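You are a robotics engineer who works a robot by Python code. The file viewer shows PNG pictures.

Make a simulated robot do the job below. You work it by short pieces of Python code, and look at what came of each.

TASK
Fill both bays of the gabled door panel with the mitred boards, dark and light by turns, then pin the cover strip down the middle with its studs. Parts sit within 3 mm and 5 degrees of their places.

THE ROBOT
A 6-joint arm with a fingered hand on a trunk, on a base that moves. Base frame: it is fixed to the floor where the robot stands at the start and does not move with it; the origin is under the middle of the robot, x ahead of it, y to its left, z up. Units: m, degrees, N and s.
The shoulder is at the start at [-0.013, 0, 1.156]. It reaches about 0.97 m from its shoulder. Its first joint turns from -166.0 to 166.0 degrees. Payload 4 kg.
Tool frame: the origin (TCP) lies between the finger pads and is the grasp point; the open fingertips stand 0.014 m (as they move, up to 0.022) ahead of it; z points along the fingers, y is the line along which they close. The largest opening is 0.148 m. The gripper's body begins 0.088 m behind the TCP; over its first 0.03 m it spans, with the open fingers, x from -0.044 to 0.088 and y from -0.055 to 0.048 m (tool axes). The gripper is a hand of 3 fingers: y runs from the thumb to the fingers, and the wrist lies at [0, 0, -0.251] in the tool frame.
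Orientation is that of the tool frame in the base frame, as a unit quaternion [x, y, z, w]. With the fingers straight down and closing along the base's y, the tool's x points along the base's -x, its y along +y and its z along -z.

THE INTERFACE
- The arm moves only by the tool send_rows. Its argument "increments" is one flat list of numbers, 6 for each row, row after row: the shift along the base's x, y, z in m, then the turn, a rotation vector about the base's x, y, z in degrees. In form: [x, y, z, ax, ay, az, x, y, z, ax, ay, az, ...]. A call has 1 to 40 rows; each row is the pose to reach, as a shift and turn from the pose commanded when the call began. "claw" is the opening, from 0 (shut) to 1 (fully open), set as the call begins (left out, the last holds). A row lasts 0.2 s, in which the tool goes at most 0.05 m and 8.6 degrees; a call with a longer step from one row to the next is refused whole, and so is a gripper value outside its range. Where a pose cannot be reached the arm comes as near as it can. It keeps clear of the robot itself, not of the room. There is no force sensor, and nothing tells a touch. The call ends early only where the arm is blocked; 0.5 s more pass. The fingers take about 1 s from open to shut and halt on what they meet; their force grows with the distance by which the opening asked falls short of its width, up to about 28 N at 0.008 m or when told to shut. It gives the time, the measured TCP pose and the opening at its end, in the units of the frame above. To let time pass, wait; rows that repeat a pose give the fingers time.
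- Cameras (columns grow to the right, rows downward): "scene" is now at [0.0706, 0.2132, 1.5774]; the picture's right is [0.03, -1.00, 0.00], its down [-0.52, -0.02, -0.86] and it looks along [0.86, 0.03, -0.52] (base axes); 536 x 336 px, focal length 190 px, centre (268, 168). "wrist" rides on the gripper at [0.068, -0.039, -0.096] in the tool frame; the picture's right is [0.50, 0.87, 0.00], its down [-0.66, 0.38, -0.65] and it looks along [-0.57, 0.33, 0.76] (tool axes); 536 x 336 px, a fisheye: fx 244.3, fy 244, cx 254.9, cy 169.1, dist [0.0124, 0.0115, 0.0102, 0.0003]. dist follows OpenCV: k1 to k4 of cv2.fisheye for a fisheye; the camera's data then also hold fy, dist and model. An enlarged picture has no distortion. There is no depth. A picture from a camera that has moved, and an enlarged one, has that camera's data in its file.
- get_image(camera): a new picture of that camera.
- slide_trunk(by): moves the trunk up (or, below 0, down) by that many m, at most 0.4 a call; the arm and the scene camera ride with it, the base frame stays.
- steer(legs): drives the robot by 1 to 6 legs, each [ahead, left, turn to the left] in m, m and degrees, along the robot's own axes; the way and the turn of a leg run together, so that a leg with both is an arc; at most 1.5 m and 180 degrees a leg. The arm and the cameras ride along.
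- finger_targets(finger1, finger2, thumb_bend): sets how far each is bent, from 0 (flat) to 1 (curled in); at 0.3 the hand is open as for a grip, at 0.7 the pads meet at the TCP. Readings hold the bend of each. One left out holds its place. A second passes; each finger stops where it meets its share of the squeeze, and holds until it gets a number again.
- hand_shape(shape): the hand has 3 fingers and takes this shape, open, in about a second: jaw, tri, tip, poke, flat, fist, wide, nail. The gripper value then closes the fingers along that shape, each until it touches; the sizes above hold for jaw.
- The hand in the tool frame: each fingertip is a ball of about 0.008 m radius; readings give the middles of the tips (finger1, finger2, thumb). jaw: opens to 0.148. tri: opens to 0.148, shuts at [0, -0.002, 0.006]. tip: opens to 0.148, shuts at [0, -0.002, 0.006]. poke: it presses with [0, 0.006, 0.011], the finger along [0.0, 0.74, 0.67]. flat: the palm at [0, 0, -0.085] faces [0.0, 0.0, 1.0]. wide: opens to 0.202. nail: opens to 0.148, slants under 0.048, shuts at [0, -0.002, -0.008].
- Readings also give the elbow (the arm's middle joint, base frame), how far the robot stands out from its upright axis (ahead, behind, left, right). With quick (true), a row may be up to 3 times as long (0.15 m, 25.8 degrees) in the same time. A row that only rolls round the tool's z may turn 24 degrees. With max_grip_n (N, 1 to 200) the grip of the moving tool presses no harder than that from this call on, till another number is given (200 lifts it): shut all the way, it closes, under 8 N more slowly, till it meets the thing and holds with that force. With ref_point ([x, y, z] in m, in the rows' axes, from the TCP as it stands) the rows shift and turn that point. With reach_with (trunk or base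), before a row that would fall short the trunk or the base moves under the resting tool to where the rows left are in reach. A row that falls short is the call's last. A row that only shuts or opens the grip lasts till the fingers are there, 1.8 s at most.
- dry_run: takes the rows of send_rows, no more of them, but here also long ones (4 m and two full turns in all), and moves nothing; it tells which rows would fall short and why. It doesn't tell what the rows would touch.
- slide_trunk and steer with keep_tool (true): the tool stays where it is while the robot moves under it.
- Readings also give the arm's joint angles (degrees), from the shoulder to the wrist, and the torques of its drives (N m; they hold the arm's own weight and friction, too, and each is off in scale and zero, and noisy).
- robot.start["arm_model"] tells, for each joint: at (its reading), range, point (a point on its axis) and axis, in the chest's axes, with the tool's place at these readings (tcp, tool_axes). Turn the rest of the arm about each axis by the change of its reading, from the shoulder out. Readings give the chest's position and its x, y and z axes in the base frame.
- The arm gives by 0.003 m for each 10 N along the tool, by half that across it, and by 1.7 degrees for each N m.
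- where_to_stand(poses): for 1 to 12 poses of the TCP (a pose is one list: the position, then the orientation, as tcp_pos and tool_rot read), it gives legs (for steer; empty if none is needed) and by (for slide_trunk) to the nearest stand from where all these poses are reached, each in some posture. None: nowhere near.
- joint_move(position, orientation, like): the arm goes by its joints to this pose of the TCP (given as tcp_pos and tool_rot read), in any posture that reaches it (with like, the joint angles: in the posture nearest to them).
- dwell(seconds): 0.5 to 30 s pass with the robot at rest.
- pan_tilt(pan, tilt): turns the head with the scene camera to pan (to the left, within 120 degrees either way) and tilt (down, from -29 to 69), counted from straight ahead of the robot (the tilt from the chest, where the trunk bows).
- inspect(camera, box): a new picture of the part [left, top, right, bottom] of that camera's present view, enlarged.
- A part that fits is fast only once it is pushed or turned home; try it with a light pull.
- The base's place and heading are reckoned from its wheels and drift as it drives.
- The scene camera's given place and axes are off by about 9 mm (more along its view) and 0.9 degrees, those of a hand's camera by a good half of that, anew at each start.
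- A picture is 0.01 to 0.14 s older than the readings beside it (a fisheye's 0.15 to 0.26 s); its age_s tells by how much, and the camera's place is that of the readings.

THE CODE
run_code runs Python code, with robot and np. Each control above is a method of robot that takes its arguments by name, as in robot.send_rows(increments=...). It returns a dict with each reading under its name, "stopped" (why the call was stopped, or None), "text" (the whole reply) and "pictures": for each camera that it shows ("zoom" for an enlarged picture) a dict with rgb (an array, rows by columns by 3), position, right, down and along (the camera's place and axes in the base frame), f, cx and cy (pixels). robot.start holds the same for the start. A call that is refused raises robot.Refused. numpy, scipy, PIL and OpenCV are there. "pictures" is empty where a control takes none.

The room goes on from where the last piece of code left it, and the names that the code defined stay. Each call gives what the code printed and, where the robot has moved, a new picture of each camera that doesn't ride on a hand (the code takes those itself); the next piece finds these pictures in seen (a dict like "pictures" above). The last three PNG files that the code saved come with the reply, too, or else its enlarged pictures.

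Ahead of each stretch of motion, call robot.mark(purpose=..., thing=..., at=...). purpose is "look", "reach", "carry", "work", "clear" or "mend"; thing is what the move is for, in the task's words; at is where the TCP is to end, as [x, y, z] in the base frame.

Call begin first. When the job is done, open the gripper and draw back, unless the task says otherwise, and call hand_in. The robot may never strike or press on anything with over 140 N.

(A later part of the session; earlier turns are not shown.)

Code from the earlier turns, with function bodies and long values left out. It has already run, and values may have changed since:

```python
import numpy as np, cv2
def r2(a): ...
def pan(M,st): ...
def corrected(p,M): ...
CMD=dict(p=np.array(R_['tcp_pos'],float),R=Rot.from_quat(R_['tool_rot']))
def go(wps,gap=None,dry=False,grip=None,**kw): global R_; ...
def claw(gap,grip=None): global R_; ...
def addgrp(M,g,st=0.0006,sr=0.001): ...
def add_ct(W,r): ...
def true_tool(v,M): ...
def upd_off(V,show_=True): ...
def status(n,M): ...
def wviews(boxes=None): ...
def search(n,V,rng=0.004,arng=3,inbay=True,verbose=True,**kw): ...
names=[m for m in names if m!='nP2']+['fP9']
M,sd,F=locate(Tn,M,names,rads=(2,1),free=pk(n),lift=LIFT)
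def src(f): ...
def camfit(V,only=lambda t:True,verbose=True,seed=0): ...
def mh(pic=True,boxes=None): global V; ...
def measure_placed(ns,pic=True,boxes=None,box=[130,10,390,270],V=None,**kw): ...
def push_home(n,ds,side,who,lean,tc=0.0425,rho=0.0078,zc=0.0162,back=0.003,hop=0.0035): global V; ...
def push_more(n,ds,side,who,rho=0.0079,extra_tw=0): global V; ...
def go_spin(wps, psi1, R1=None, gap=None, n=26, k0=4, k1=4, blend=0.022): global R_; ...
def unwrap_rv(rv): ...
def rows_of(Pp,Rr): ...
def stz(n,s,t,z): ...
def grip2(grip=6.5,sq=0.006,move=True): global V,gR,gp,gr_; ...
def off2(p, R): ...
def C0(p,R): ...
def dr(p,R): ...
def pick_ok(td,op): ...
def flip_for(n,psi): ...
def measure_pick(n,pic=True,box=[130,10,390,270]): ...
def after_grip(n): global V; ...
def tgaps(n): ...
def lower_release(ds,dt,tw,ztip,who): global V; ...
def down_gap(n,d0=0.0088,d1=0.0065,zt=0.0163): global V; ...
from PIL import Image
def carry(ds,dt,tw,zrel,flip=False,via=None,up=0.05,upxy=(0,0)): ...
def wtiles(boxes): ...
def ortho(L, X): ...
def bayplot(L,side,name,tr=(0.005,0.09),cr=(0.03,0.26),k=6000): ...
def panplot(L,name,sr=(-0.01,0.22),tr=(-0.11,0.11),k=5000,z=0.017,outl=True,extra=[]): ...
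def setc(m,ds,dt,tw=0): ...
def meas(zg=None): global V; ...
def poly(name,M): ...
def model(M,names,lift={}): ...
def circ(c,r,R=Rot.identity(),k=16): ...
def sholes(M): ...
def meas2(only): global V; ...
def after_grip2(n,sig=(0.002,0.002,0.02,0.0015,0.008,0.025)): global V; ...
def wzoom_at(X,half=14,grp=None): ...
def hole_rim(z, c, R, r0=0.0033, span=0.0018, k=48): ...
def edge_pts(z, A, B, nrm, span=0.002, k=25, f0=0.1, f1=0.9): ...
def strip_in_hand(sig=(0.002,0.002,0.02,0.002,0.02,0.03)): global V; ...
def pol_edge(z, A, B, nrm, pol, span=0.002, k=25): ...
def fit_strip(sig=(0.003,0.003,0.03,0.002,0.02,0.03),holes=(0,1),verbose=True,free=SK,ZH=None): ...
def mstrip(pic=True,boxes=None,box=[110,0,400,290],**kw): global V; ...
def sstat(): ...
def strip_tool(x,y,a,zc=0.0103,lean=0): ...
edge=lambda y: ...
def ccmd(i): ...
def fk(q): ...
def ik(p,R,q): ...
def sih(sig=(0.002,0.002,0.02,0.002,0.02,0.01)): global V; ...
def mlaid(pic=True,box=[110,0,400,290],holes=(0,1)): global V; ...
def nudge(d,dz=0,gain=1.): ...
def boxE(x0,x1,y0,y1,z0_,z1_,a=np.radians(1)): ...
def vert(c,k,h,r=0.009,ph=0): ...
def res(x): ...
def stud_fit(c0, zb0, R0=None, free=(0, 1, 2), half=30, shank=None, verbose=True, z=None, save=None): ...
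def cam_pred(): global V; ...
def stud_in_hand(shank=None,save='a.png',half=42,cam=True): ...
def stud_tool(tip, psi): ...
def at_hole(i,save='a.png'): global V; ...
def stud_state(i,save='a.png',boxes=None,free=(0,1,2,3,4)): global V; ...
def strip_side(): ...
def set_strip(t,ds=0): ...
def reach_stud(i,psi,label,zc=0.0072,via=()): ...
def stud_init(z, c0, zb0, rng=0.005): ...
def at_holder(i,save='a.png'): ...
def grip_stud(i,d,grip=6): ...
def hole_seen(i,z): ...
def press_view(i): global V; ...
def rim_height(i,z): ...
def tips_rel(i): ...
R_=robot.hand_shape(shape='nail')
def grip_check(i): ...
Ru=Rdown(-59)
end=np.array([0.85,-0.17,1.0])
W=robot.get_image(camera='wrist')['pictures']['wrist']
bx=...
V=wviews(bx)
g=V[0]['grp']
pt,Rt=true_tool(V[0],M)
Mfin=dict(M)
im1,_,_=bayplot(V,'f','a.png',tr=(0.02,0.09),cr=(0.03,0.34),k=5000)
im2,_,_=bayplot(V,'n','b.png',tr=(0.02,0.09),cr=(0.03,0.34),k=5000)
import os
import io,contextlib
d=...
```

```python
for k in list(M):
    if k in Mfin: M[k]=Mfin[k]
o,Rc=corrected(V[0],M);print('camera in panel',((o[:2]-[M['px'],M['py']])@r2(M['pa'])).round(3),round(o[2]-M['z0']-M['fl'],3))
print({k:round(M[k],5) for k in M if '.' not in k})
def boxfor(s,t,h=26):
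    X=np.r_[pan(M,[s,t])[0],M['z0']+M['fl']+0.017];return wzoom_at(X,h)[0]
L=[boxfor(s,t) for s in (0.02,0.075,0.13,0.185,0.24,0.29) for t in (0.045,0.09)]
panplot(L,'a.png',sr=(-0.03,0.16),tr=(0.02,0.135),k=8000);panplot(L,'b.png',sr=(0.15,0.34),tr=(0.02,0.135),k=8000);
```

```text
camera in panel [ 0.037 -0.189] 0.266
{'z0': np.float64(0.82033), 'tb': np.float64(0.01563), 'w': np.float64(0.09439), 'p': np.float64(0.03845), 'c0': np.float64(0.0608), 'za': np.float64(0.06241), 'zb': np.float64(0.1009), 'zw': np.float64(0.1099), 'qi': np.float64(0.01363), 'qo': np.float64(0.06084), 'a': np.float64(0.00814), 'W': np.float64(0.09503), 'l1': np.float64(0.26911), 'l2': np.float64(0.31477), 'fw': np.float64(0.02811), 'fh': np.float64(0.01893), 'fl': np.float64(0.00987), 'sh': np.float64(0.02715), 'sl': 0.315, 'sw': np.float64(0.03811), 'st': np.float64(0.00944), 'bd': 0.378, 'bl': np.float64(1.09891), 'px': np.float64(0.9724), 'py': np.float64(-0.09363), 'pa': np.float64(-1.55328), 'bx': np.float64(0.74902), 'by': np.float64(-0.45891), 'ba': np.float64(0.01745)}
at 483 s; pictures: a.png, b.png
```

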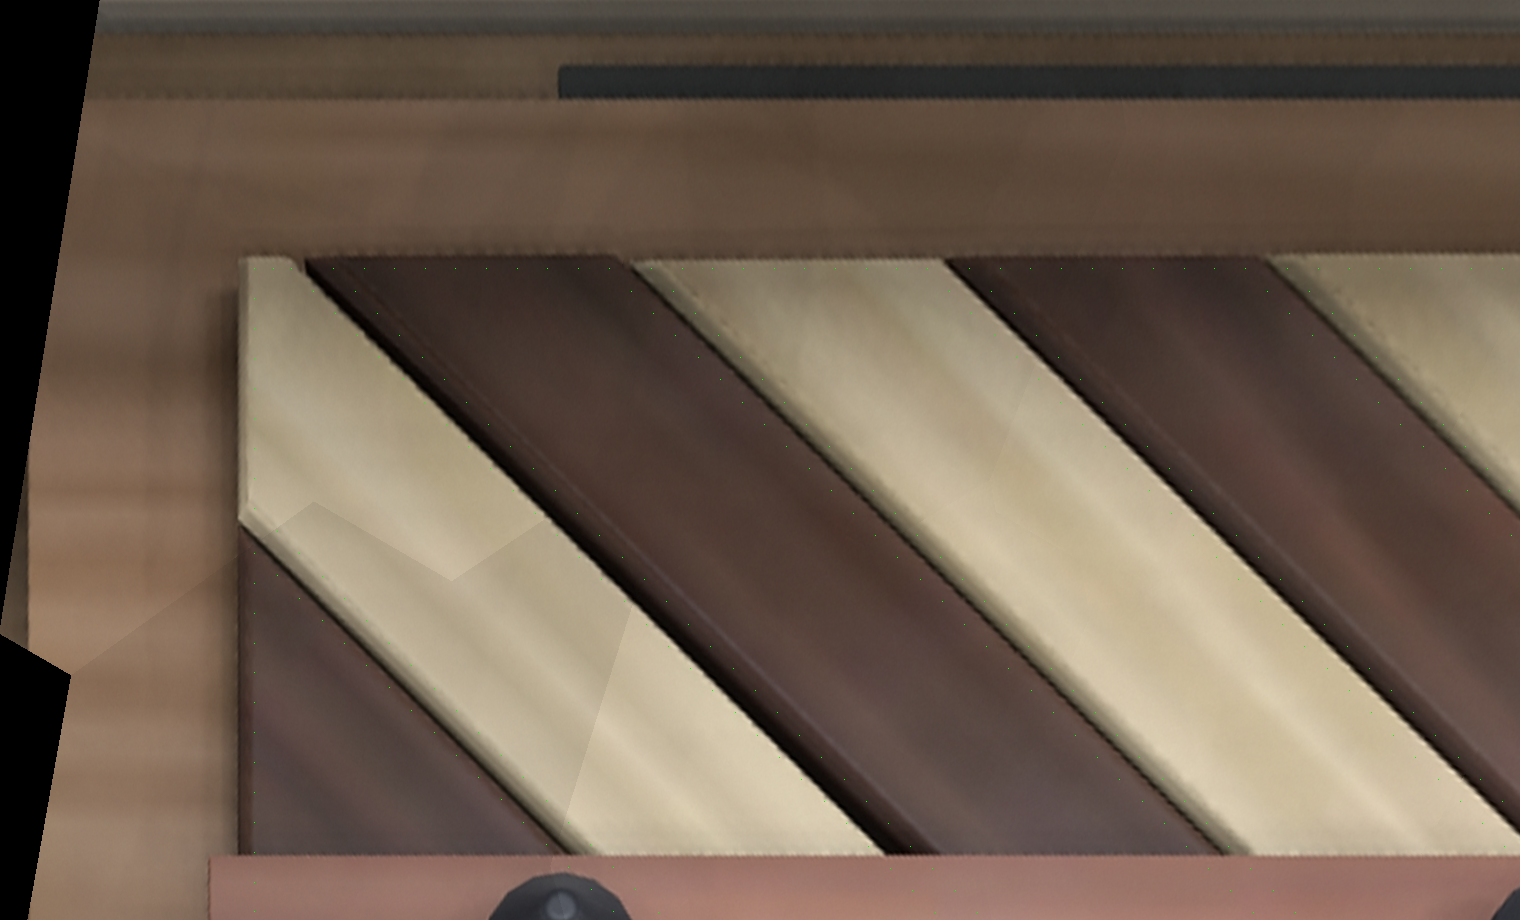

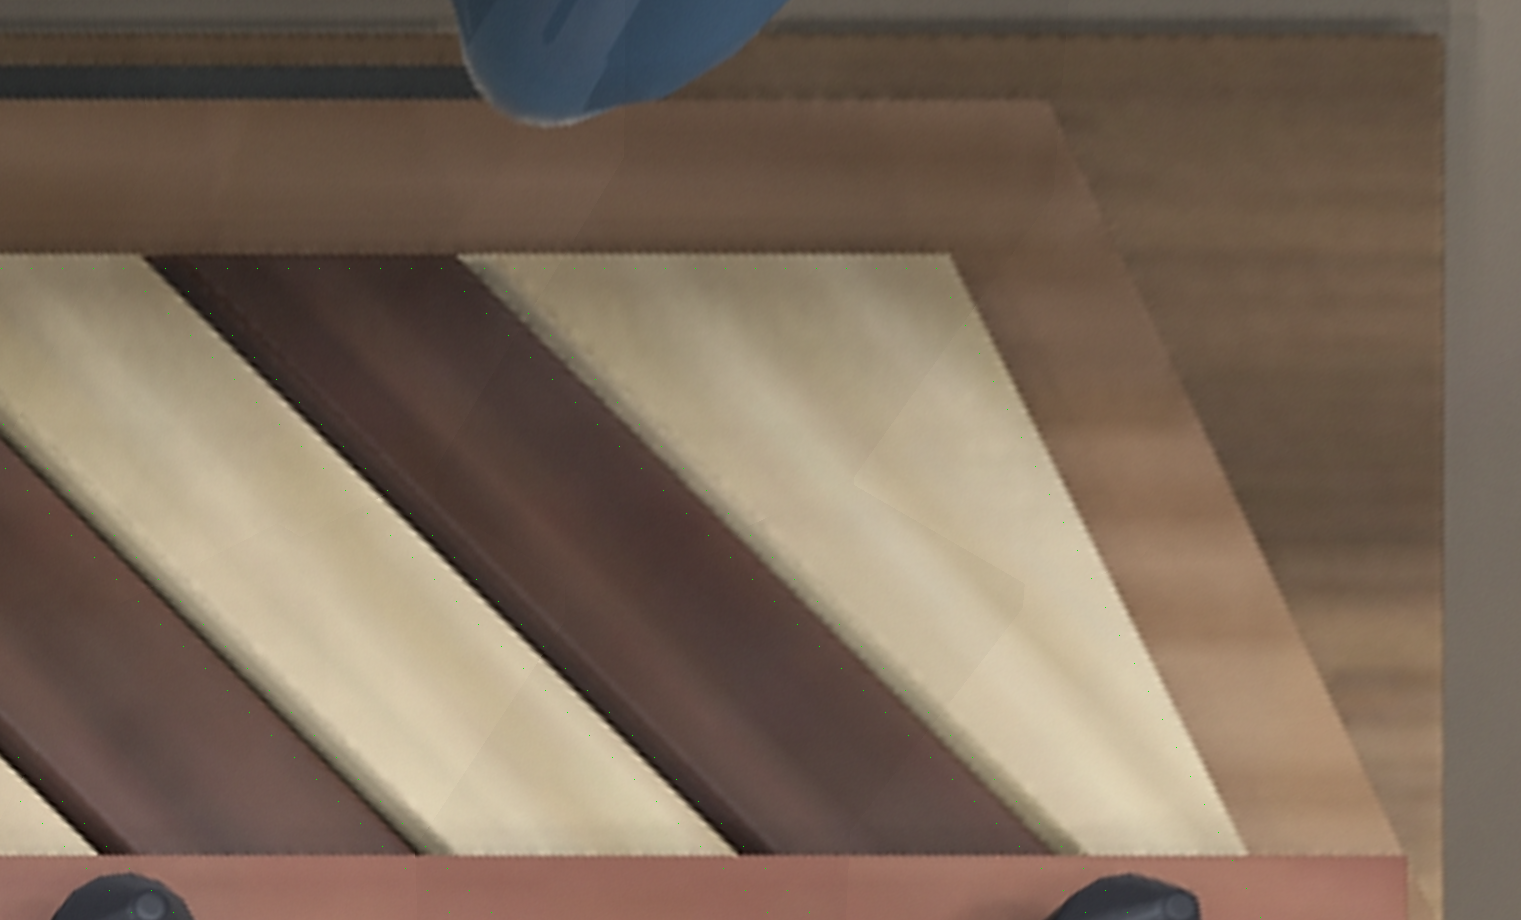

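Request:
hand_in()

```text
Handed in.
```

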